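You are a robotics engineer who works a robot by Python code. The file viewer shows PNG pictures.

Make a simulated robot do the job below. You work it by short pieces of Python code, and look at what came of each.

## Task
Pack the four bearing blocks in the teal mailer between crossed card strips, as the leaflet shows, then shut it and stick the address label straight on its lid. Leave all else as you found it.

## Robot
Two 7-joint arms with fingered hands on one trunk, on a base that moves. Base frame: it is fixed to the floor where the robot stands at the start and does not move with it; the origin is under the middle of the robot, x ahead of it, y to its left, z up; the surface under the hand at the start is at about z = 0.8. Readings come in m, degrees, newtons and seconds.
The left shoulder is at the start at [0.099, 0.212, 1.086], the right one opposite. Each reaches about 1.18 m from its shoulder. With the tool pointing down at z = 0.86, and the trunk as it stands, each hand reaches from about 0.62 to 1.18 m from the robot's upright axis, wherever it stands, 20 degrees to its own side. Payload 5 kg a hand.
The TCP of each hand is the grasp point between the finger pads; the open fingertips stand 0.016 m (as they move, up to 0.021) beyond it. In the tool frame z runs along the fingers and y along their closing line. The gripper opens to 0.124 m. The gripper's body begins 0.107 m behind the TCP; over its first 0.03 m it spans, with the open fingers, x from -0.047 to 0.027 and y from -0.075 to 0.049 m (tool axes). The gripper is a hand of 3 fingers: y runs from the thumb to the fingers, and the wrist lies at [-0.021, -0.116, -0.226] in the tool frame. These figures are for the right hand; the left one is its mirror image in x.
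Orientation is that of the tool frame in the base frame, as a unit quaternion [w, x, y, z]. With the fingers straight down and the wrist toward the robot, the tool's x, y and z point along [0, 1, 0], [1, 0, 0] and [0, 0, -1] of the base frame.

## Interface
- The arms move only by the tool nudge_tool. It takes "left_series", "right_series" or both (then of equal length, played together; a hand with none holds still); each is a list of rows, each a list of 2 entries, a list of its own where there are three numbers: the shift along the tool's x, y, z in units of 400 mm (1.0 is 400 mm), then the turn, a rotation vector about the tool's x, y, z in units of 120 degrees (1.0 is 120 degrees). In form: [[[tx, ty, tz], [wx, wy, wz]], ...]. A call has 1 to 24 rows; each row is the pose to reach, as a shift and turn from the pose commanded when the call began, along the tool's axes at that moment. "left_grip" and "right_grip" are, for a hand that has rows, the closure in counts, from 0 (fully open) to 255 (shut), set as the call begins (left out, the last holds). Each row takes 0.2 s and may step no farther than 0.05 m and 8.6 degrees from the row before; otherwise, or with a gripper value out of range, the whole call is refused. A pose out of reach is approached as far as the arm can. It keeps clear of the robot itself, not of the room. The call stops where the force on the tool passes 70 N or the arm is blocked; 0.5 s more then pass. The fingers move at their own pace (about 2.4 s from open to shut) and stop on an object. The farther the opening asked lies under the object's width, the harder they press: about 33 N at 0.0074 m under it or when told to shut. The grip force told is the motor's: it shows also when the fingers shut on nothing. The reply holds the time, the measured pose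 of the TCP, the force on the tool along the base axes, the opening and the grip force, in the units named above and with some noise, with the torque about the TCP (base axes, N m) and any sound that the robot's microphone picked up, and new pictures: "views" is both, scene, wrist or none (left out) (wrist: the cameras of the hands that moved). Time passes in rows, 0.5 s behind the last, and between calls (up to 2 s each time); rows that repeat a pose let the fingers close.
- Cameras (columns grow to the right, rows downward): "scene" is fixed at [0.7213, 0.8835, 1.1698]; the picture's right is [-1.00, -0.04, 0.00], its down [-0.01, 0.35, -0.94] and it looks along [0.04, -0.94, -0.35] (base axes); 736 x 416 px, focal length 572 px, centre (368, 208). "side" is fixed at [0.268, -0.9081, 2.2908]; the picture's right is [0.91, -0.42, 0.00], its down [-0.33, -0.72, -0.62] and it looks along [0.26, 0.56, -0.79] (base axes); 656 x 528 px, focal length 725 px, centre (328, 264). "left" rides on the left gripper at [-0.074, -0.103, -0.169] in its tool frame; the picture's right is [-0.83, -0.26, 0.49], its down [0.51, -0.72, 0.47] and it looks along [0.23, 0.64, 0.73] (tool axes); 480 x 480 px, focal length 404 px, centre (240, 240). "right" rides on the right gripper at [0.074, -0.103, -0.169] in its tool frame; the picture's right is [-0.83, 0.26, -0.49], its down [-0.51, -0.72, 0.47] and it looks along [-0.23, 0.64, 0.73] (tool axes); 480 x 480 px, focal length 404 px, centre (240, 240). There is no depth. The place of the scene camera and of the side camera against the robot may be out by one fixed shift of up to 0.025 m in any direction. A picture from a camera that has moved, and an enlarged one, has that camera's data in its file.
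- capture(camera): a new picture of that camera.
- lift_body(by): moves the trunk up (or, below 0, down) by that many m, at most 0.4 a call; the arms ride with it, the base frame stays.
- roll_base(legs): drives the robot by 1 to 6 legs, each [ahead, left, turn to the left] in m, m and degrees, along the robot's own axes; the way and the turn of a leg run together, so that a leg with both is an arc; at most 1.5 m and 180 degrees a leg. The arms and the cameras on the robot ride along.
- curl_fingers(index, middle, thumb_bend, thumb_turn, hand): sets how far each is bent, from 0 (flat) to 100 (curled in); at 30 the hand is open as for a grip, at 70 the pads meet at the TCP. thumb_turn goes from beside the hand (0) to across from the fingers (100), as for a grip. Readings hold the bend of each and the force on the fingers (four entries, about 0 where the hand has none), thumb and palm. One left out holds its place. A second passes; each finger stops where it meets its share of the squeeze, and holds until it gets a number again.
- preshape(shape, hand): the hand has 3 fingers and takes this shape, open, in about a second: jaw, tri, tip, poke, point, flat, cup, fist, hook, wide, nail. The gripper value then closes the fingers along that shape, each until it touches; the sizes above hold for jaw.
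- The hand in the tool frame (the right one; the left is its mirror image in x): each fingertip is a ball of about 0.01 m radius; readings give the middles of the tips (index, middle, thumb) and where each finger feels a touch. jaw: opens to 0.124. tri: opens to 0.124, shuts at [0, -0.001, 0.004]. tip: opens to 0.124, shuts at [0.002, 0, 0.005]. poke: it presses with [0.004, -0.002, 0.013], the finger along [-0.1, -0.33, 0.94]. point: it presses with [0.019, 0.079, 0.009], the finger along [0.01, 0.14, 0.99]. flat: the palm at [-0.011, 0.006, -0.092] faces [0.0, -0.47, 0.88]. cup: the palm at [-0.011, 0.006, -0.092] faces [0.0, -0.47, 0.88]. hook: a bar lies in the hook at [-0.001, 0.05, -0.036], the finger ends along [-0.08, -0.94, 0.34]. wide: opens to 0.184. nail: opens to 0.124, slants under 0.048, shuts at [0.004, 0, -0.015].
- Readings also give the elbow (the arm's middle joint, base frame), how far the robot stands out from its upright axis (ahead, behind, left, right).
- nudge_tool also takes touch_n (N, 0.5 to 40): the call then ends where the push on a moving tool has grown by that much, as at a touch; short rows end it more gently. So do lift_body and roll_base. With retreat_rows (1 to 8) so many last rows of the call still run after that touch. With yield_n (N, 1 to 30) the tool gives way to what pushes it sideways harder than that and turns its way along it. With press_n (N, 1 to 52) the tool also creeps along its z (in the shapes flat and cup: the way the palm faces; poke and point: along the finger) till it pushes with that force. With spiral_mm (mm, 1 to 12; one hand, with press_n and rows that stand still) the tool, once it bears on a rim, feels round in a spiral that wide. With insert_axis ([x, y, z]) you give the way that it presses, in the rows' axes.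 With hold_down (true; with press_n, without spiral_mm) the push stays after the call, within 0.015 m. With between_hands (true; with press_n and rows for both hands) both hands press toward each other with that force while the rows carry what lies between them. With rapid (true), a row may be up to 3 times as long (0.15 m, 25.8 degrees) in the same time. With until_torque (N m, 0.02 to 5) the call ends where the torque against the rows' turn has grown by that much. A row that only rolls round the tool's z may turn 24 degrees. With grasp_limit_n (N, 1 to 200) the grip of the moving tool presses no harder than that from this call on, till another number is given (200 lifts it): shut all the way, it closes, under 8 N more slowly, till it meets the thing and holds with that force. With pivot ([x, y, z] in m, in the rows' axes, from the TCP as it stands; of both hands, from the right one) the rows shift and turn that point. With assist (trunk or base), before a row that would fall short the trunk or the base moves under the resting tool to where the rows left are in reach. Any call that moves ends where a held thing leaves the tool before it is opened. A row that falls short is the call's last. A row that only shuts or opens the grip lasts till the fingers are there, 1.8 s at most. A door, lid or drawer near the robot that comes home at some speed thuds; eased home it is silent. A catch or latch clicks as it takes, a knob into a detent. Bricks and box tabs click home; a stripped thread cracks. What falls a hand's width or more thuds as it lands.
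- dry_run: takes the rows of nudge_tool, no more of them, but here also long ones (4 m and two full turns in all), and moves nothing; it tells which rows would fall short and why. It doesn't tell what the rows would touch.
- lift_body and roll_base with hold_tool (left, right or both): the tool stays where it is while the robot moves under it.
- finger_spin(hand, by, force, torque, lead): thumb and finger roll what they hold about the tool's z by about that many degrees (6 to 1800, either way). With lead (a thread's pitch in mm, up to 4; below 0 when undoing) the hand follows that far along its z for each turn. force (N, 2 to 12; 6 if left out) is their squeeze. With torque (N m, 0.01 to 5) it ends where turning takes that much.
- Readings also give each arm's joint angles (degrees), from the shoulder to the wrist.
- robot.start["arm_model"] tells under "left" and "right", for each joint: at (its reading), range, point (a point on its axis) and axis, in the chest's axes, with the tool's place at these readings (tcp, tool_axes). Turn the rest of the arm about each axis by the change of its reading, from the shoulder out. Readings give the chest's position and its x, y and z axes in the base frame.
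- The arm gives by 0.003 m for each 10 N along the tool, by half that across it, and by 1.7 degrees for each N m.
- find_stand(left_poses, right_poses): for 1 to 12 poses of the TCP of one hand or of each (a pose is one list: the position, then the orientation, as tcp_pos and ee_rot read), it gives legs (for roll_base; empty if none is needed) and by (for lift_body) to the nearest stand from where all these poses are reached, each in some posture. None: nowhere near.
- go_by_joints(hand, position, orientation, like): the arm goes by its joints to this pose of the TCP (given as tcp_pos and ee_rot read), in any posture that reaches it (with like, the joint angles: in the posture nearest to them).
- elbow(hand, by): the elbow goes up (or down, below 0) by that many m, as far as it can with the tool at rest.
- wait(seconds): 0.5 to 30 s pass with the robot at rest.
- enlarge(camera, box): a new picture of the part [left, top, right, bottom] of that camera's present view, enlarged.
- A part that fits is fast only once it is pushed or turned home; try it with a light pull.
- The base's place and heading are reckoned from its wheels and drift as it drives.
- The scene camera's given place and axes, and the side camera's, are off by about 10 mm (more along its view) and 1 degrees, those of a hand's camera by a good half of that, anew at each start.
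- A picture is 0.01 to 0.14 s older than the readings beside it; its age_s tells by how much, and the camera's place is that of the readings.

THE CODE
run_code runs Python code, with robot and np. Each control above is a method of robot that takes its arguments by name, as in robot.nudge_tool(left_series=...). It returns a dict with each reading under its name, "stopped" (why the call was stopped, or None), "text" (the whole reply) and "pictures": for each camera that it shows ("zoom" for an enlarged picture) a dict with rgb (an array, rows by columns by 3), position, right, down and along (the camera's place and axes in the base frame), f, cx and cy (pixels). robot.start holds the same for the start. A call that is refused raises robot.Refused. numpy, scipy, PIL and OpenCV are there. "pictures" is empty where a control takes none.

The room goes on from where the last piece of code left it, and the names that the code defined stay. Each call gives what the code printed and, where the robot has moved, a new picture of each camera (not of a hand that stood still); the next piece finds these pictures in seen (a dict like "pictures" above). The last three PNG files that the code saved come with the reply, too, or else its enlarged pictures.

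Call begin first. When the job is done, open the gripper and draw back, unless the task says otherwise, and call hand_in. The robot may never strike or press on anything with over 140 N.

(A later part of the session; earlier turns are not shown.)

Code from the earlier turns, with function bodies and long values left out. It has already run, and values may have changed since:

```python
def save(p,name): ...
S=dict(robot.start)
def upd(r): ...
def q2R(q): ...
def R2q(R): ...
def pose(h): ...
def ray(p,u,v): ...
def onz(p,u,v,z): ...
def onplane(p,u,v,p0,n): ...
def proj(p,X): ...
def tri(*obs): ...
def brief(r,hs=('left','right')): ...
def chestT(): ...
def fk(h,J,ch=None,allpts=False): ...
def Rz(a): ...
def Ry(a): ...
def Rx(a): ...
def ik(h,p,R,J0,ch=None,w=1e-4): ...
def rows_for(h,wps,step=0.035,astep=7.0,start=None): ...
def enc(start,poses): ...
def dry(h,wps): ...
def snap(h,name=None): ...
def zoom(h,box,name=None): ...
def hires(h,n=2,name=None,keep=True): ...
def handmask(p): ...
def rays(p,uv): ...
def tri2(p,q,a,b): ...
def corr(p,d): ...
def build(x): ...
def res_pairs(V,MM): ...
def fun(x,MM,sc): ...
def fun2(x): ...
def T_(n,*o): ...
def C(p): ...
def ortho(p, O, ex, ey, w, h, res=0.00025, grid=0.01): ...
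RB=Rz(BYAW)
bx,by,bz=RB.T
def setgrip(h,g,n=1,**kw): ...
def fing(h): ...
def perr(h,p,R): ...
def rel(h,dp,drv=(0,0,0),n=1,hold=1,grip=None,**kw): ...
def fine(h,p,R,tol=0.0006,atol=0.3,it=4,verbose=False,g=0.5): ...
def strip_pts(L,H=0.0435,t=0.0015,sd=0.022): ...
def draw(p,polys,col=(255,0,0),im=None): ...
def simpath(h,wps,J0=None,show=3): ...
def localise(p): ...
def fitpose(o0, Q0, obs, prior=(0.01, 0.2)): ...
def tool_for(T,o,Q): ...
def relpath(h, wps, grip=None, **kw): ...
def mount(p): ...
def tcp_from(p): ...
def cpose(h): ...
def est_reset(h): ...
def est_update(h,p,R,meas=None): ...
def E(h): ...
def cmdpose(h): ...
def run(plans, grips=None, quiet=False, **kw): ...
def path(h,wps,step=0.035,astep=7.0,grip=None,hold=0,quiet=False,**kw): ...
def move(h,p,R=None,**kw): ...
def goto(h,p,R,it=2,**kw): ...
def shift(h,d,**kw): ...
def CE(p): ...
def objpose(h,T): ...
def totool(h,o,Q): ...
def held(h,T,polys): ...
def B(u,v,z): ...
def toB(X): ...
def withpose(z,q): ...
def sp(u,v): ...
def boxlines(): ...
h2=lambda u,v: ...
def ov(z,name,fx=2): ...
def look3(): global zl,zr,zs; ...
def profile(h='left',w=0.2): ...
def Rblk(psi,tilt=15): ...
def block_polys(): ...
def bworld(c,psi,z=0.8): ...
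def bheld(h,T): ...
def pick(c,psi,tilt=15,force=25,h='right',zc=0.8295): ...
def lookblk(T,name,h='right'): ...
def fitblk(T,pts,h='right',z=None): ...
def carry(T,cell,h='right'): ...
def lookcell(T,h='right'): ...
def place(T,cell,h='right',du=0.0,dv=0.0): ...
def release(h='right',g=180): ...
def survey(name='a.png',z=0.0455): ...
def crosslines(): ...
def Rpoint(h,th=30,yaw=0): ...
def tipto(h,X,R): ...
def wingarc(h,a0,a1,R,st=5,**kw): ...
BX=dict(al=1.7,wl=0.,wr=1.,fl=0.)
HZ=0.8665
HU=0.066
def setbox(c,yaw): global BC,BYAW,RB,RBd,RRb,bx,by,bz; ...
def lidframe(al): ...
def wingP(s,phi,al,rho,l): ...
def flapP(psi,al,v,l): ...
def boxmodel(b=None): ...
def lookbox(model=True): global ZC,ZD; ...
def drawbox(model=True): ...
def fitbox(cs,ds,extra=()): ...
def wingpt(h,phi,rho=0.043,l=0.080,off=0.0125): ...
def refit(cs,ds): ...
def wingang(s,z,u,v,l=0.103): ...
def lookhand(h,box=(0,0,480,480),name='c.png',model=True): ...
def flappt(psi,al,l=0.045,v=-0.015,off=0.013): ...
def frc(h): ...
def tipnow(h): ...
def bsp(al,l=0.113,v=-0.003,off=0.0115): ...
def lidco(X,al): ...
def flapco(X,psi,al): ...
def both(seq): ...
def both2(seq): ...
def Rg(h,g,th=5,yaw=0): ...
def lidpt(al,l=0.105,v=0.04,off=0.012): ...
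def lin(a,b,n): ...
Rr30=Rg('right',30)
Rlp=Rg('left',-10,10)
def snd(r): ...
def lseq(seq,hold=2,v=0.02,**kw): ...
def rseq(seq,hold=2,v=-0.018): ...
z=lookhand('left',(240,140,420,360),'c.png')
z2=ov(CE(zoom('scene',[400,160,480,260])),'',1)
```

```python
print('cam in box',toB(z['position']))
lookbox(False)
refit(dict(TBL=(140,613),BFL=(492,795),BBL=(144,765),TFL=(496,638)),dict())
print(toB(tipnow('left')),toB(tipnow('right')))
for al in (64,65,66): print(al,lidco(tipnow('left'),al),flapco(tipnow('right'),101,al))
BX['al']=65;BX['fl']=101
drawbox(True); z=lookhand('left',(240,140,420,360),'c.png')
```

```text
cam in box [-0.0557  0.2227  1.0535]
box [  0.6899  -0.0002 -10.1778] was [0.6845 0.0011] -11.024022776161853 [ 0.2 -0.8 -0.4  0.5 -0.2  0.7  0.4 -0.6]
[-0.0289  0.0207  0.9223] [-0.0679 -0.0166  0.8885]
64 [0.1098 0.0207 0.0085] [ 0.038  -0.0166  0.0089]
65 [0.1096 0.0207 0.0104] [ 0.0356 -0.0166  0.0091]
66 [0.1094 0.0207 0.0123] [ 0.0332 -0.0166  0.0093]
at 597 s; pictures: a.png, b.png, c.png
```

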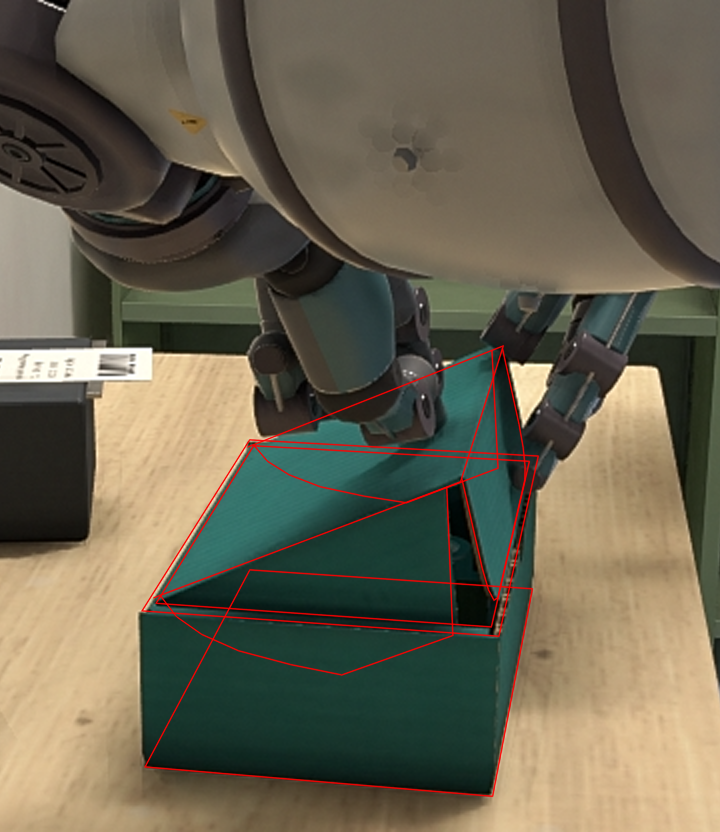

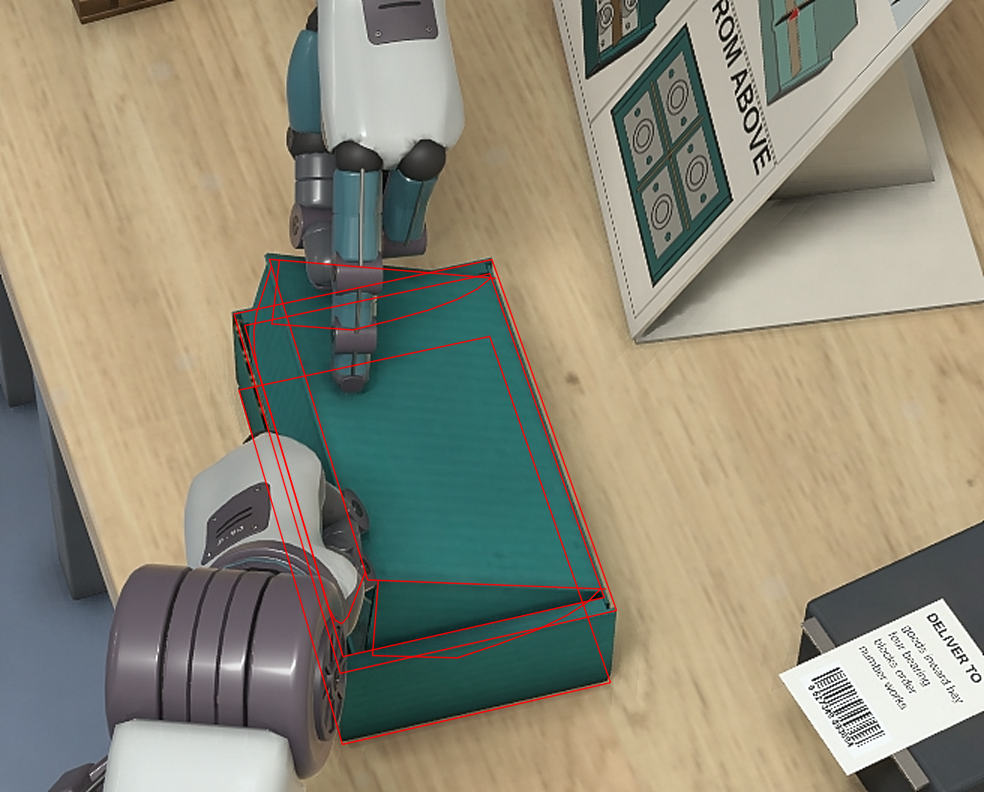

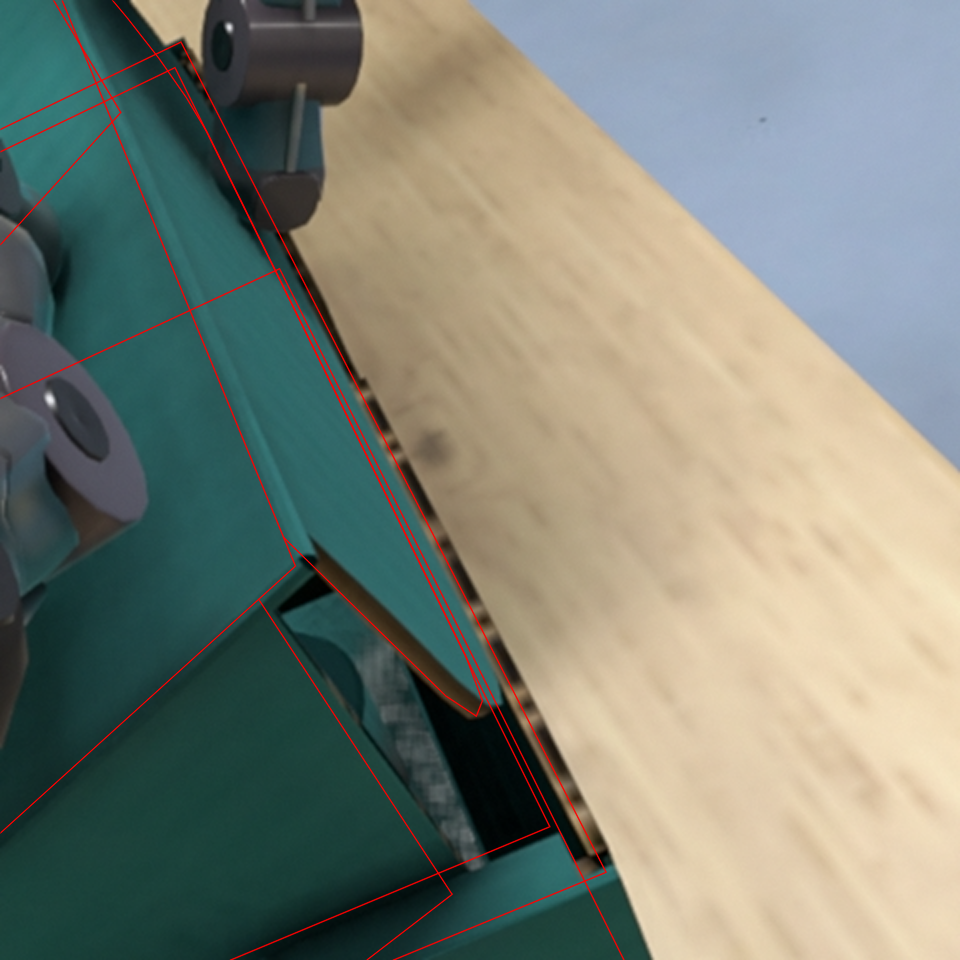

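```python
def step2(dal,du,dz,n=4):
    XL=tipnow('left'); XR=tipnow('right'); o=B(HU,0,HZ)
    L=[];Rr=[]
    for i in range(1,n+1):
        f=i/n; Q=RB@Ry(-dal*f)@RB.T
        L.append(tipto('left',o+Q@(XL-o),Rlp)); Rr.append(tipto('right',XR+min(1,2*f)*du*bx+f*dz*bz,Rr30))
    r=run({'left':L+[L[-1]]*2,'right':Rr+[Rr[-1]]*2},quiet=True)
    print('R',frc('right'),'L',frc('left'),S['right_finger forces'],S['left_finger forces'],r['stopped'],snd(r))
step2(2.5,0.0025,-0.002)
BX['al']=66.5;BX['fl']=103
lookbox(); z=lookhand('left',(240,140,420,360),'c.png',False)
z2=ov(CE(zoom('scene',[400,160,480,260])),'',1); save(z2['rgb'],'b.png')
```

```text
R [-4.1066 -0.3258  0.    ] L [2.1307 0.583  3.6   ] [3.3, 0.0, 0.0, 0.0, 0.0, 0.0] [2.8, 0.0, 0.0, 0.0, 0.0, 0.1] None []
at 599 s; pictures: scene, right, left, side, a.png, c.png, b.png
```

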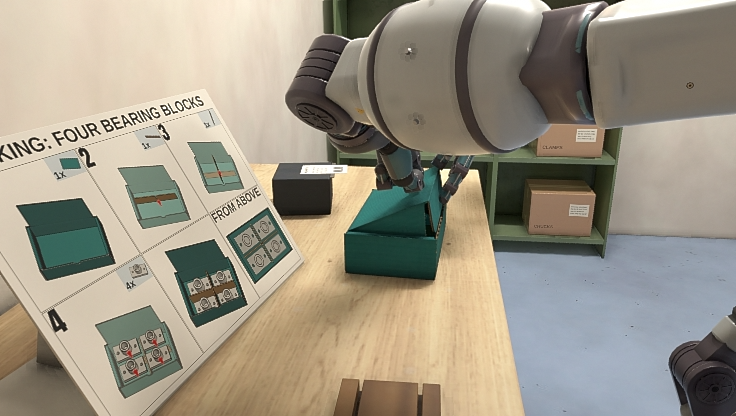

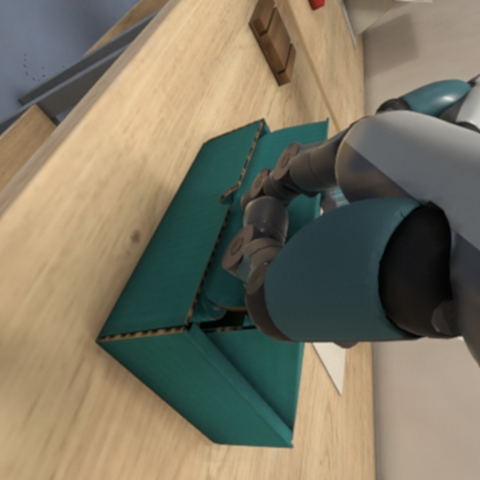

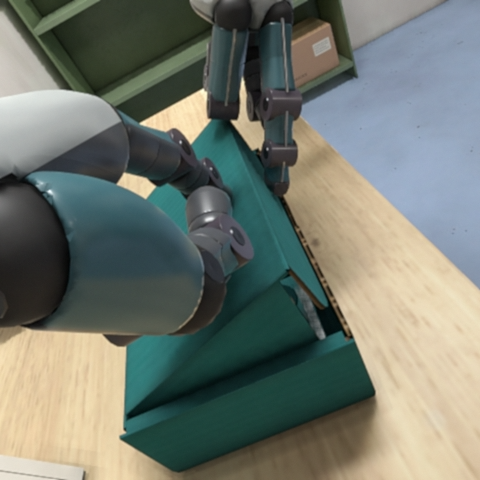

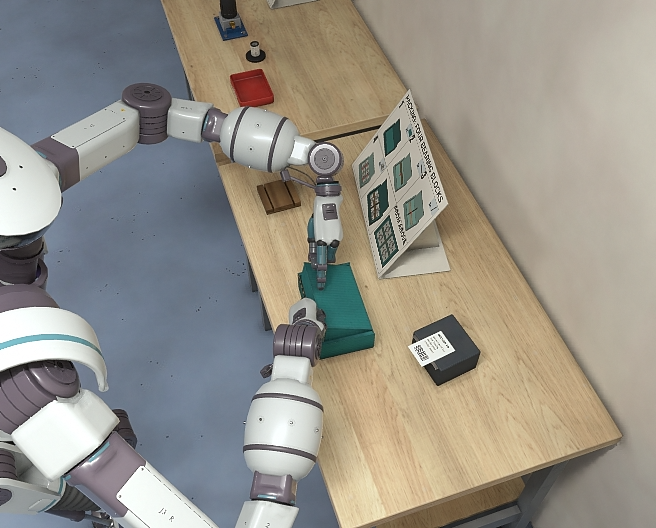

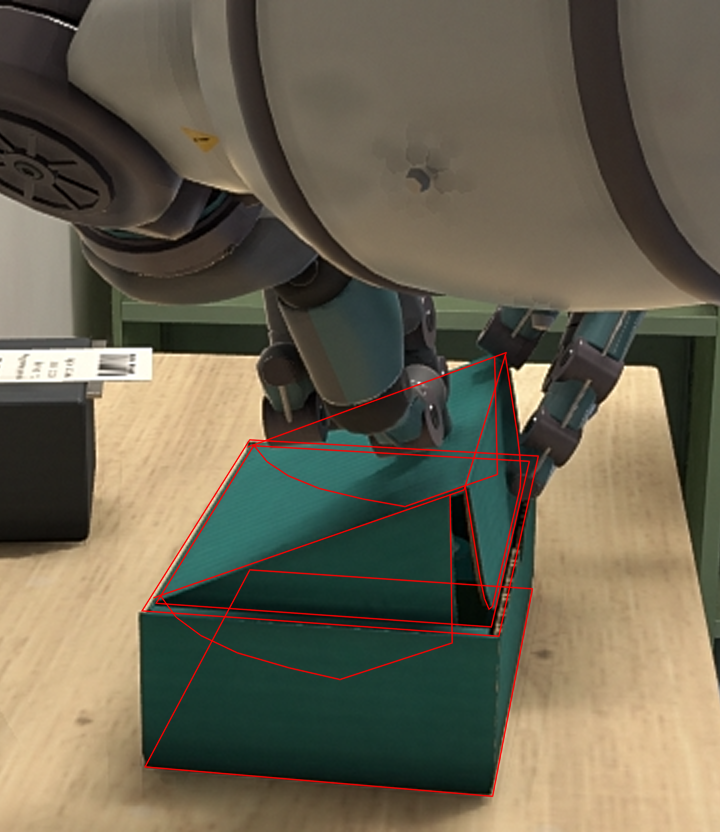

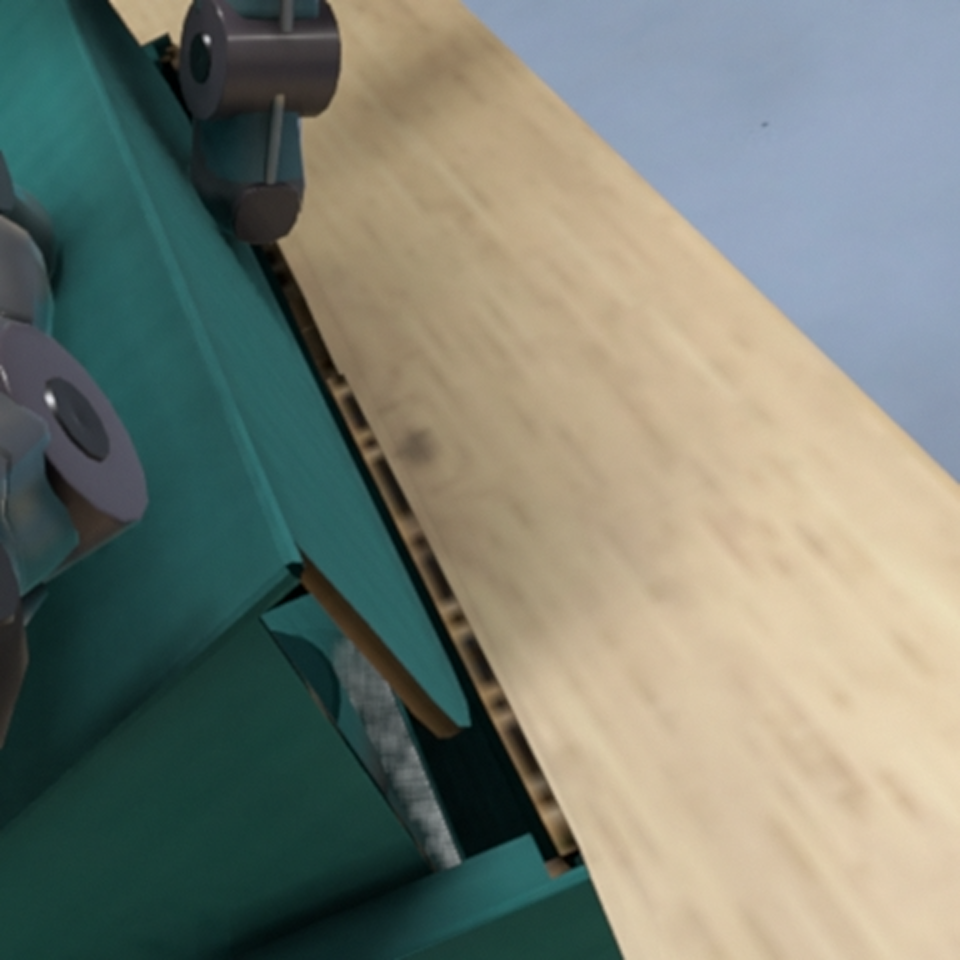

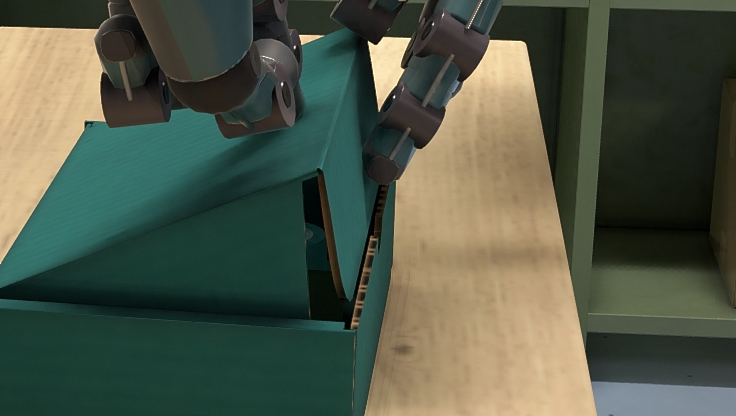

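```python
step2(4.0,-0.0015,-0.005,n=5)
BX['al']=70.5;BX['fl']=103
z2=ov(CE(zoom('scene',[400,160,480,260])),'',1); save(z2['rgb'],'b.png')
z=lookhand('left',(240,140,420,360),'c.png',False)
```

```text
R [-3.8814  0.1206 -1.7   ] L [ 2.046 -0.651  3.2  ] [3.2, 0.0, 0.0, 0.1, 0.0, 0.1] [2.6, 0.0, 0.0, 0.1, 0.0, 0.1] None []
at 601 s; pictures: scene, right, left, side, b.png, c.png
```

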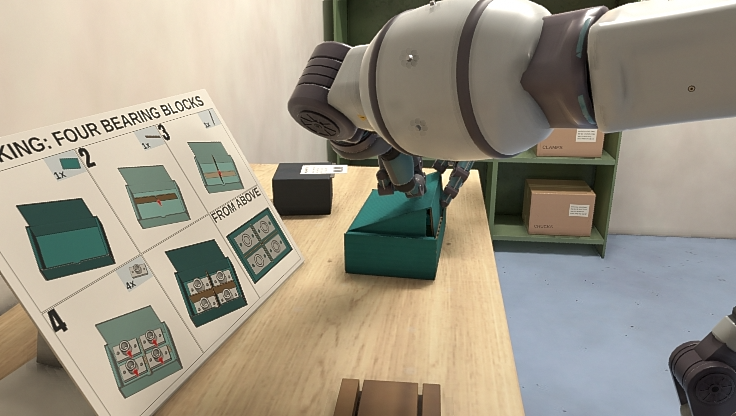

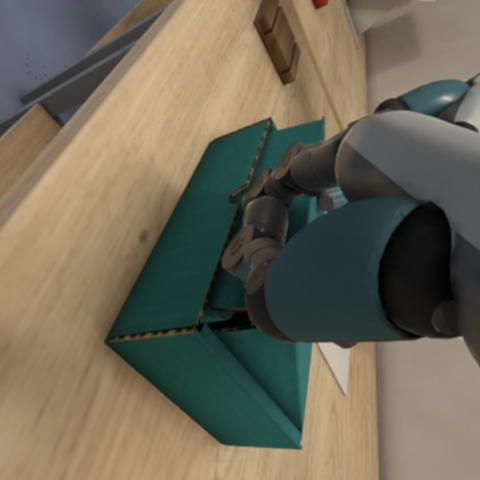

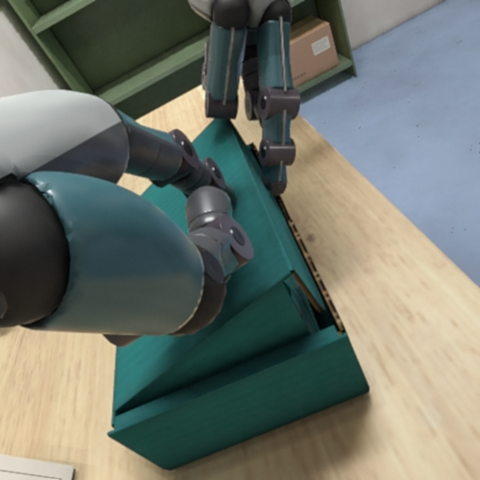

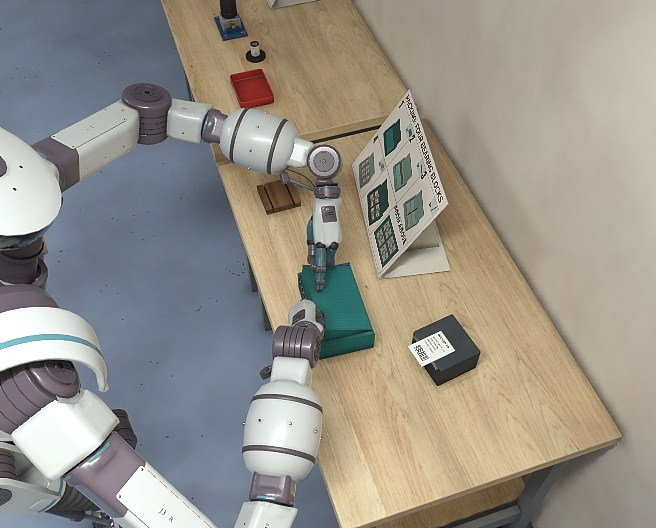

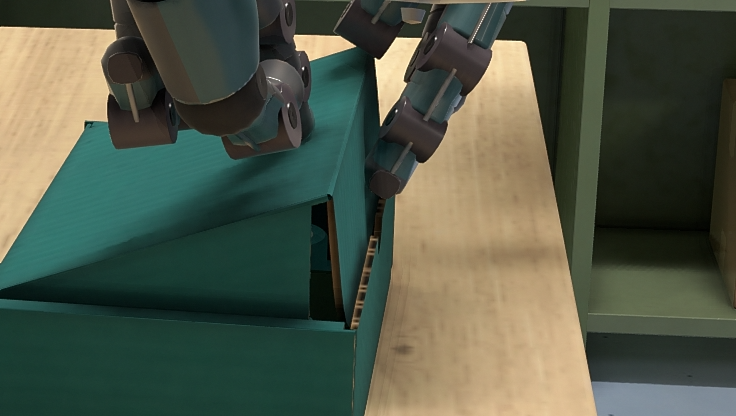

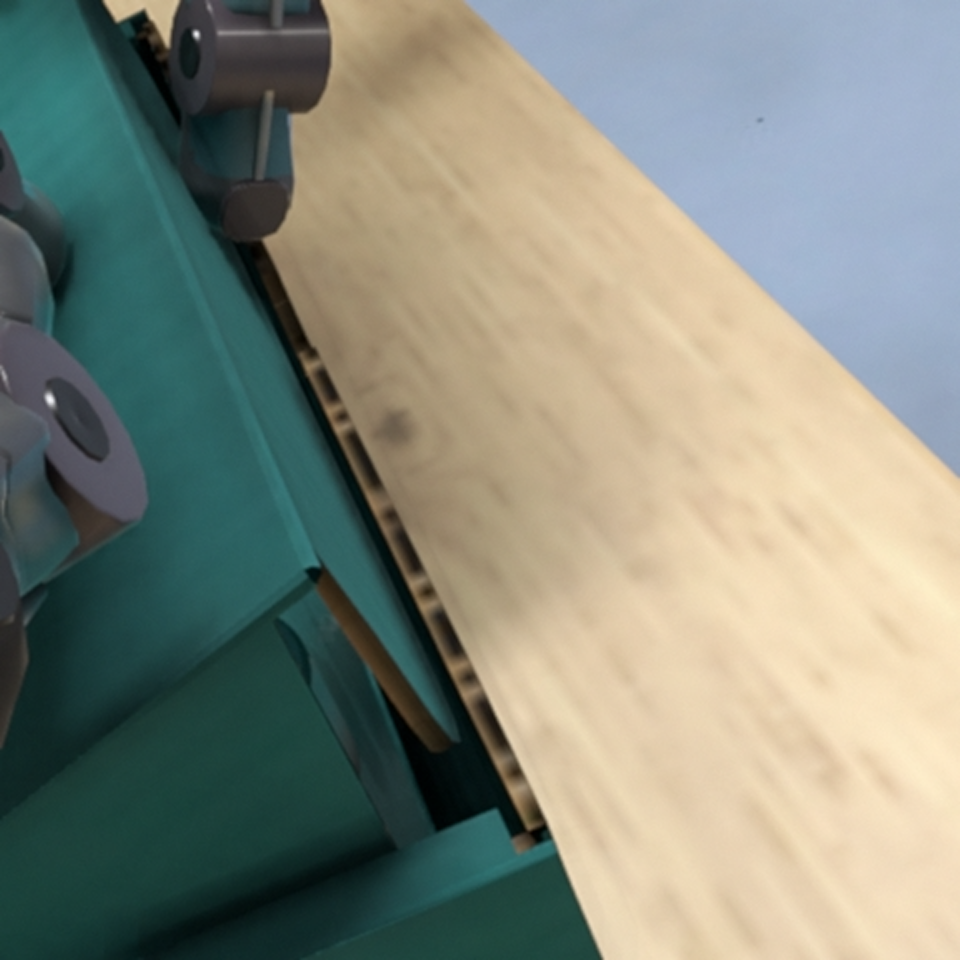

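```python
X0=tipnow('right')
r=path('right',[tipto('right',X0-0.008*bx,Rr30)],step=0.002,quiet=True)
r=path('right',[tipto('right',X0-0.06*bx-0.03*by+0.02*bz,Rr30)],step=0.02)
c=lidco(tipnow('left'),70.5); print(c, S['left_finger forces'])
lseq(lin((70.5,c[0],c[2]),(78,0.110,c[2]),5),v=c[1])
lseq(lin((78,0.110,c[2]),(85,0.111,c[2]),5),v=c[1],touch_n=8)
BX['al']=85;BX['fl']=94
lookbox(); z=lookhand('right')
```

```text
t=603.4 stopped=None
right: p=[ 0.5615 -0.1026  0.9055] q=[0.263 0.08  0.961 0.017] F=[0.8, 0.1, 0.3] w=0.119 gf=0.0 J=[48.2, 54.2, -44.5, 133.5, 46.7, -53.3, -27.2] elb=[0.2119, -0.5844, 1.0281]
[0.1098 0.0207 0.0085] [2.0, 0.0, 0.0, 0.0, 0.1, 0.1]
[78.      0.11    0.0085] L [ 0.8402 -0.1549  2.2   ] [2.3, 0.0, 0.0, 0.0, 0.0, 0.1] R [0.0, 0.0, 0.0, 0.0, 0.0, 0.0] None []
[85.      0.111   0.0085] L [-0.1687  0.3762  1.5   ] [1.5, 0.0, 0.0, 0.0, 0.0, 0.0] R [0.0, 0.0, 0.0, 0.1, 0.0, 0.1] None []
at 607 s; pictures: scene, right, left, side, a.png, b.png, c.png
```

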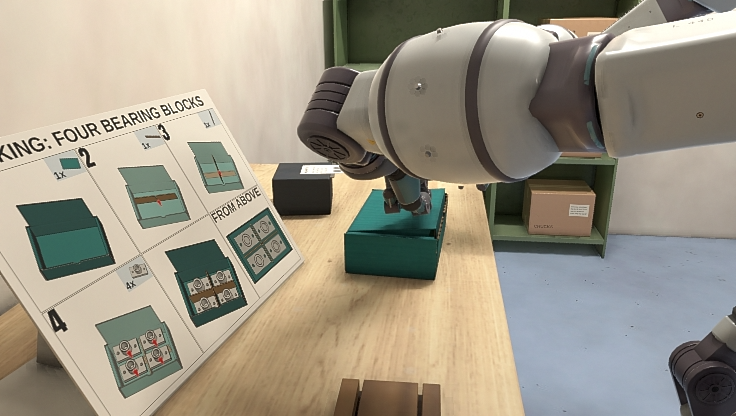

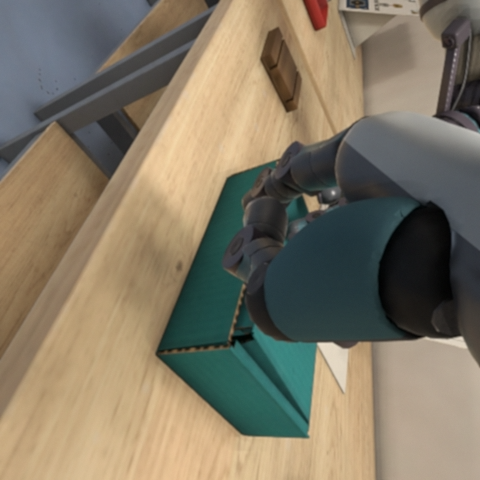

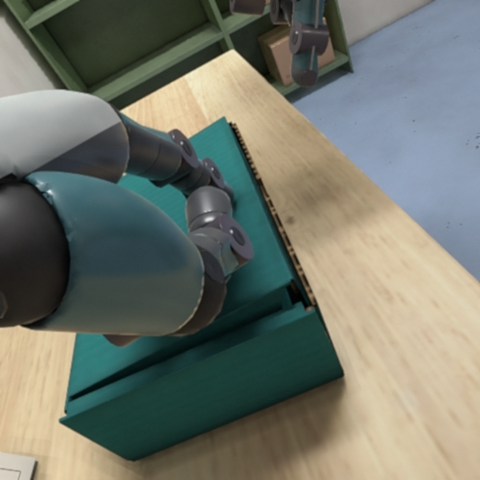

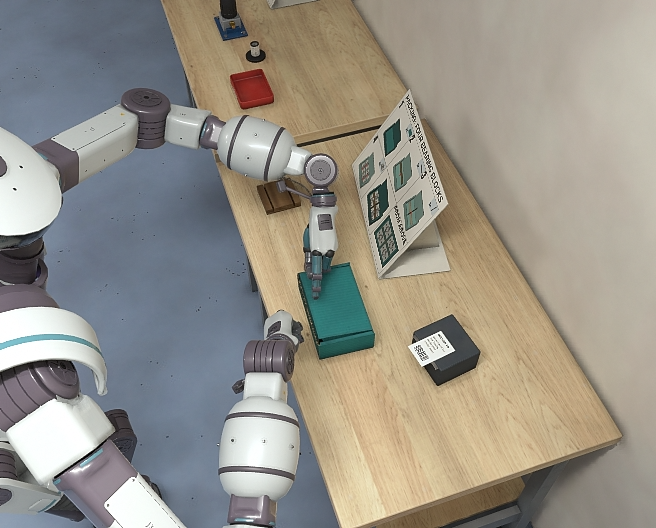

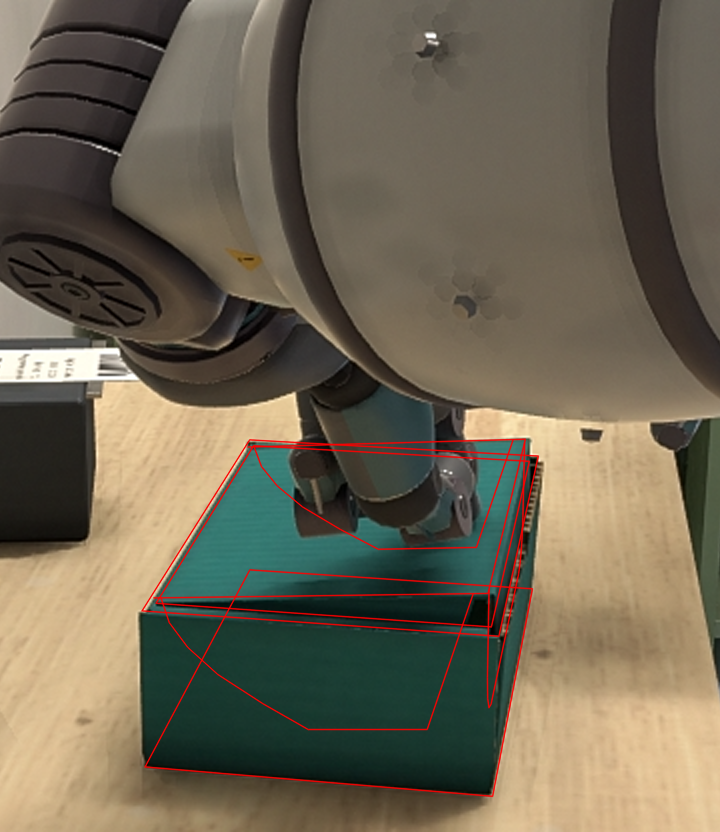

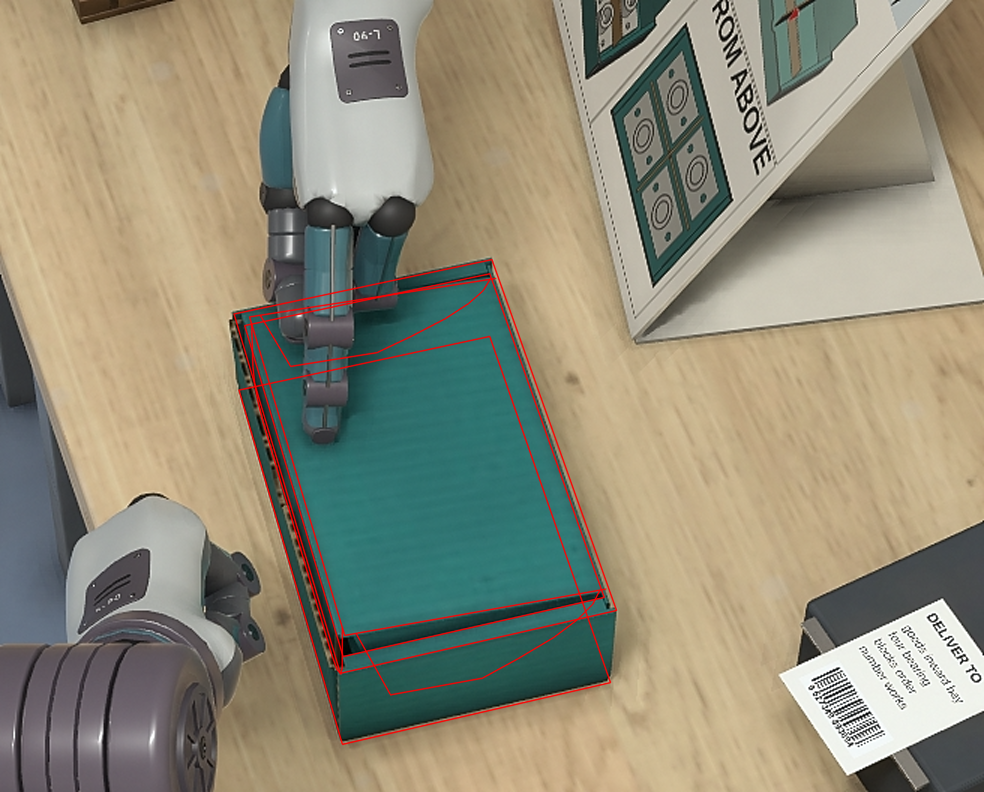

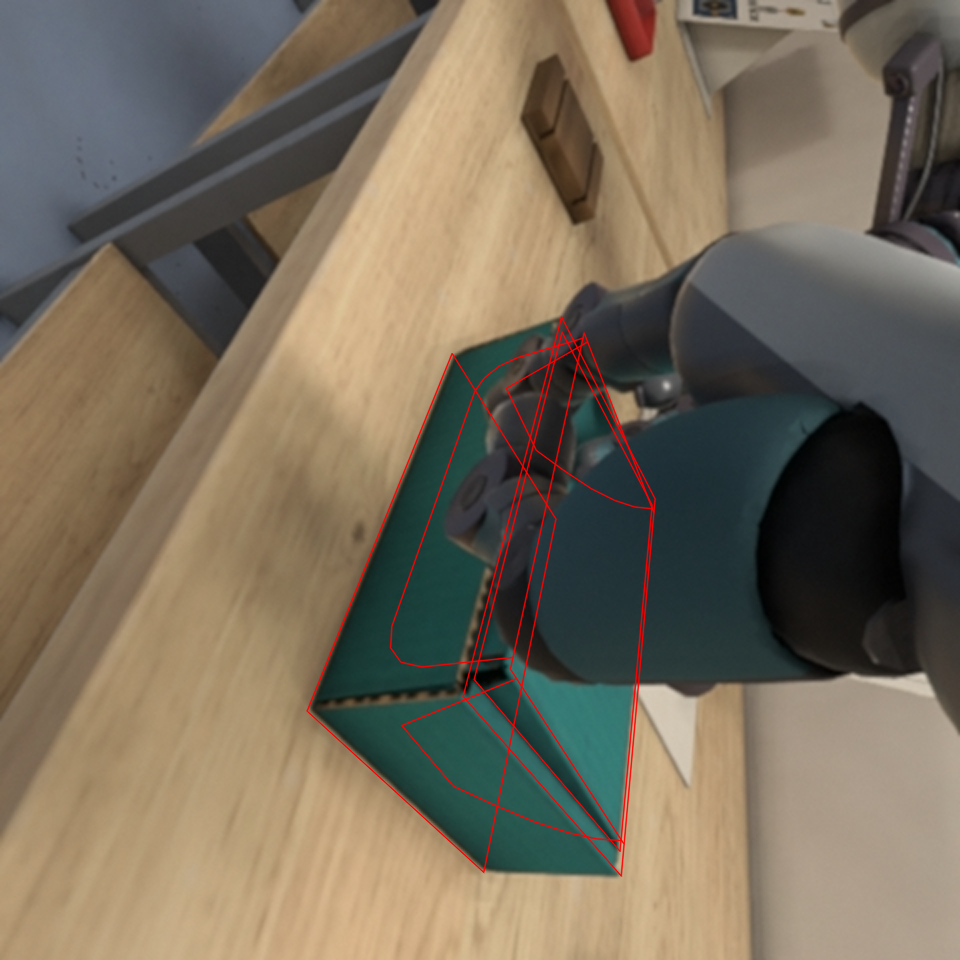

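```python
al=85
for k in range(7):
    lseq(lin((al,0.111,c[2]),(al+1.2,0.111,c[2]),2),v=c[1],hold=2); al+=1.2
    print('   tip z',(np.array(S['left_tcp_pos'])+E('left')[1]@np.array(S['left_fingertips'][0]))[2].round(4),[k for k in S if 'sound' in k or 'hear' in k])
    if S['left_finger forces'][0]>7: break
BX['al']=90;BX['fl']=90
lookbox(False)
z2=ov(CE(zoom('scene',[335,180,455,290])),'',1); save(z2['rgb'],'c.png')
```

```text
[86.2     0.111   0.0085] L [ 1.1356 -0.1023  1.1   ] [1.7, 0.1, 0.1, 0.0, 0.1, 0.0] R [0.1, 0.0, 0.0, 0.0, 0.0, 0.1] None []
   tip z 0.8817 []
[87.4     0.111   0.0085] L [ 0.5693 -0.9143  1.7   ] [1.7, 0.0, 0.0, 0.0, 0.0, 0.0] R [0.0, 0.1, 0.0, 0.0, 0.1, 0.0] None []
   tip z 0.8816 []
[88.6     0.111   0.0085] L [ 0.4113 -0.0282  1.9   ] [1.3, 0.0, 0.0, 0.0, 0.0, 0.0] R [0.1, 0.1, 0.0, 0.0, 0.1, 0.0] None []
   tip z 0.8784 []
[89.8     0.111   0.0085] L [-1.389  -0.7555  0.8   ] [0.7, 0.0, 0.0, 0.0, 0.0, 0.0] R [0.0, 0.0, 0.0, 0.0, 0.1, 0.0] None []
   tip z 0.8743 []
[91.      0.111   0.0085] L [0.0916 0.6258 1.5   ] [1.4, 0.0, 0.0, 0.0, 0.1, 0.1] R [0.0, 0.0, 0.0, 0.0, 0.0, 0.1] None []
   tip z 0.873 []
[92.2     0.111   0.0085] L [ 0.1862 -0.4747  1.6   ] [1.4, 0.0, 0.0, 0.0, 0.0, 0.0] R [0.0, 0.0, 0.1, 0.0, 0.0, 0.0] None []
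   tip z 0.869 []
[93.4     0.111   0.0085] L [-0.2602 -0.2495  2.3   ] [2.9, 0.0, 0.0, 0.0, 0.0, 0.1] R [0.0, 0.0, 0.1, 0.1, 0.0, 0.0] None []
   tip z 0.8698 []
at 614 s; pictures: scene, left, side, a.png, b.png, c.png
```

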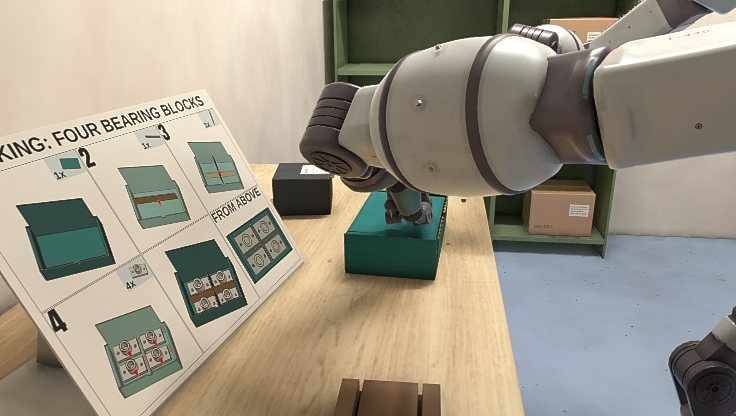

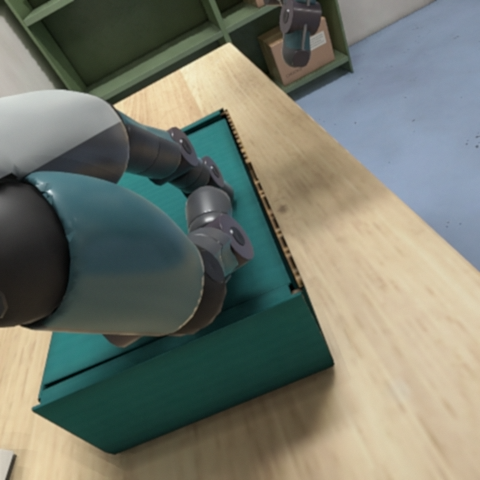

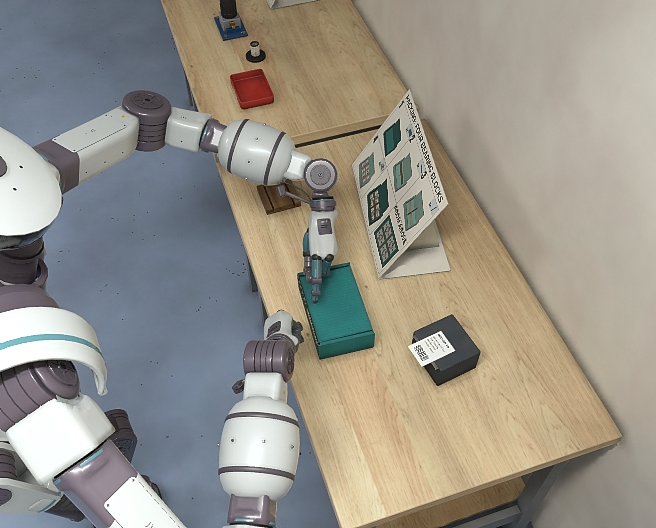

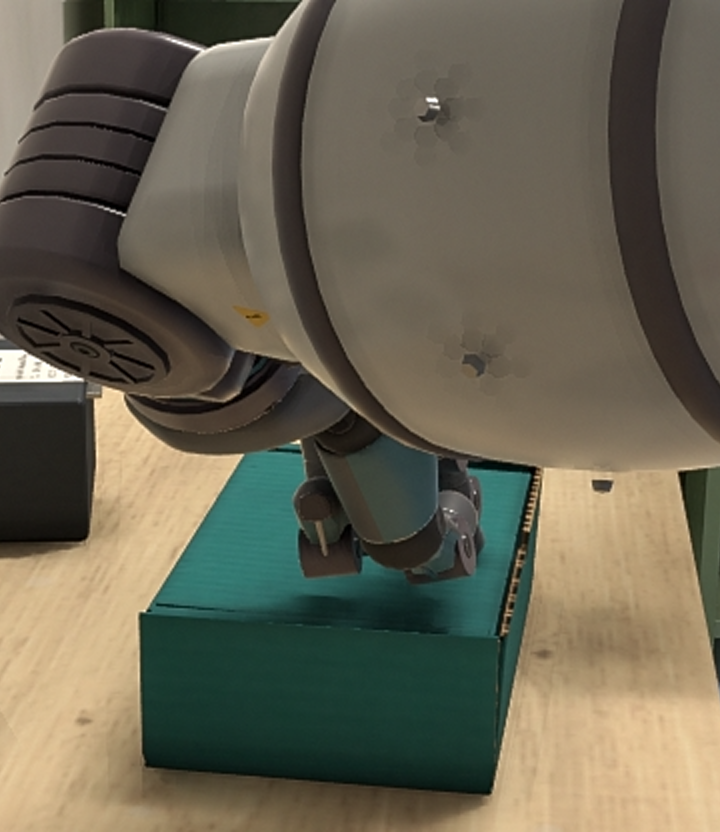

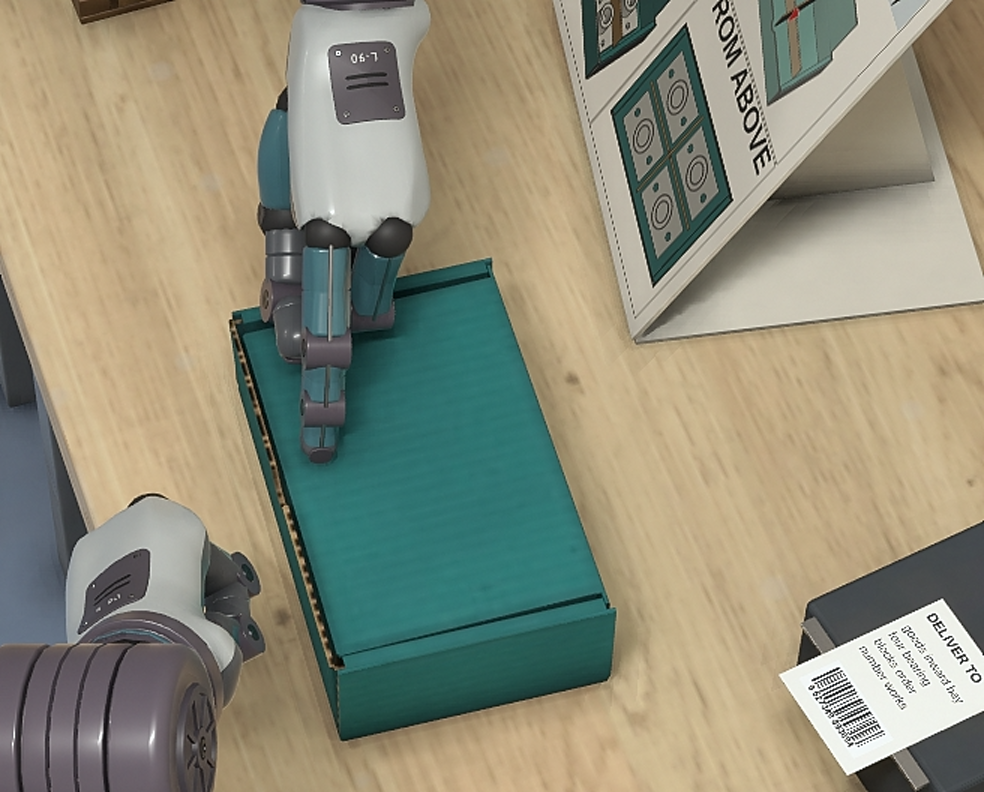

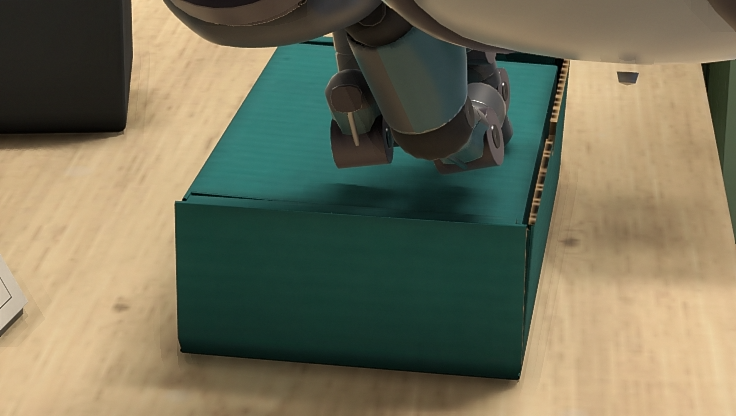

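```python
lseq(lin((al,0.111,c[2]),(al+0.6,0.111,c[2]),1),v=c[1],hold=3); al+=0.6
r=upd(robot.wait(seconds=4)); print(r['text'][:600])
for k in range(6):
    lseq(lin((al,0.111,c[2]),(al-1.3,0.111,c[2]),2),v=c[1],hold=1); al-=1.3
r=path('left',[tipto('left',tipnow('left')+0.03*bz,Rlp)],step=0.01)
lookbox(False)
z2=ov(CE(zoom('scene',[335,180,455,290])),'',1); save(z2['rgb'],'c.png')
```

```text
[94.      0.111   0.0085] L [-0.6433  0.19    4.7   ] [4.2, 0.0, 0.0, 0.0, 0.0, 0.0] R [0.1, 0.0, 0.0, 0.0, 0.0, 0.1] None []
clock: 618.6
left_tcp_pos: [0.6794, 0.0999, 0.8522]
left_ee_rot: [0.081, 0.988, -0.087, -0.095]
left_force: [0.5, 0.9, 3.5]
left_mean force: [0.57, 0.11, 4.4]
left_wrist_torque: [-0.36, 0.17, -0.01]
left_grip_width: 0.0
left_grasp_force: 0.2
left_shape: point
left_bend: [28.0, 100.0, 100.0, 87.0]
left_finger forces: [4.5, 0.0, 0.1, 0.1, 0.0, 0.1]
left_fingertips: [[-0.0186, 0.0774, 0.0006], [0.0142, -0.0086, -0.0694], [-0.0227, 0.0365, -0.0333]]
left_touch: [[-0.0166, 0.0775, 0.0066], -, -]
left_joint angles: [90.5, 40.9, -84.4, 81.2, 123.9, -66.9, -71.2]
left_elbow: [0.4199, 0.4967, 1.1442]
r
[92.7     0.111   0.0085] L [-0.4396 -0.3831  2.5   ] [2.4, 0.0, 0.0, 0.1, 0.0, 0.0] R [0.1, 0.0, 0.1, 0.1, 0.0, 0.0] None []
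[91.4     0.111   0.0085] L [-0.7944  0.4678  0.9   ] [0.4, 0.0, 0.1, 0.1, 0.0, 0.0] R [0.1, 0.1, 0.0, 0.0, 0.0, 0.0] None []
[90.1     0.111   0.0085] L [-0.2709 -0.7593  0.4   ] [0.0, 0.0, 0.0, 0.1, 0.1, 0.0] R [0.1, 0.1, 0.0, 0.0, 0.0, 0.1] None []
[88.8     0.111   0.0085] L [0.4747 0.1862 0.    ] [0.0, 0.0, 0.1, 0.1, 0.0, 0.0] R [0.0, 0.0, 0.0, 0.0, 0.0, 0.0] None []
[87.5     0.111   0.0085] L [-0.4396 -0.3831  0.1   ] [0.0, 0.0, 0.0, 0.0, 0.0, 0.0] R [0.1, 0.1, 0.0, 0.0, 0.0, 0.0] None []
[86.2     0.111   0.0085] L [ 0.4464 -0.2251 -0.3   ] [0.1, 0.1, 0.0, 0.1, 0.0, 0.1] R [0.0, 0.1, 0.0, 0.0, 0.0, 0.0] None []
t=624.3 stopped=None
left: p=[0.6803 0.1008 0.8956] q=[ 0.076  0.989 -0.088 -0.094] F=[-0.1, -1.0, 0.7] w=0.0001 gf=0.0 J=[93.3, 42.0, -83.9, 84.0, 123.9, -68.2, -67.7] elb=[0.4198, 0.5041, 1.1643]
at 624 s; pictures: scene, left, side, a.png, b.png, c.png
```

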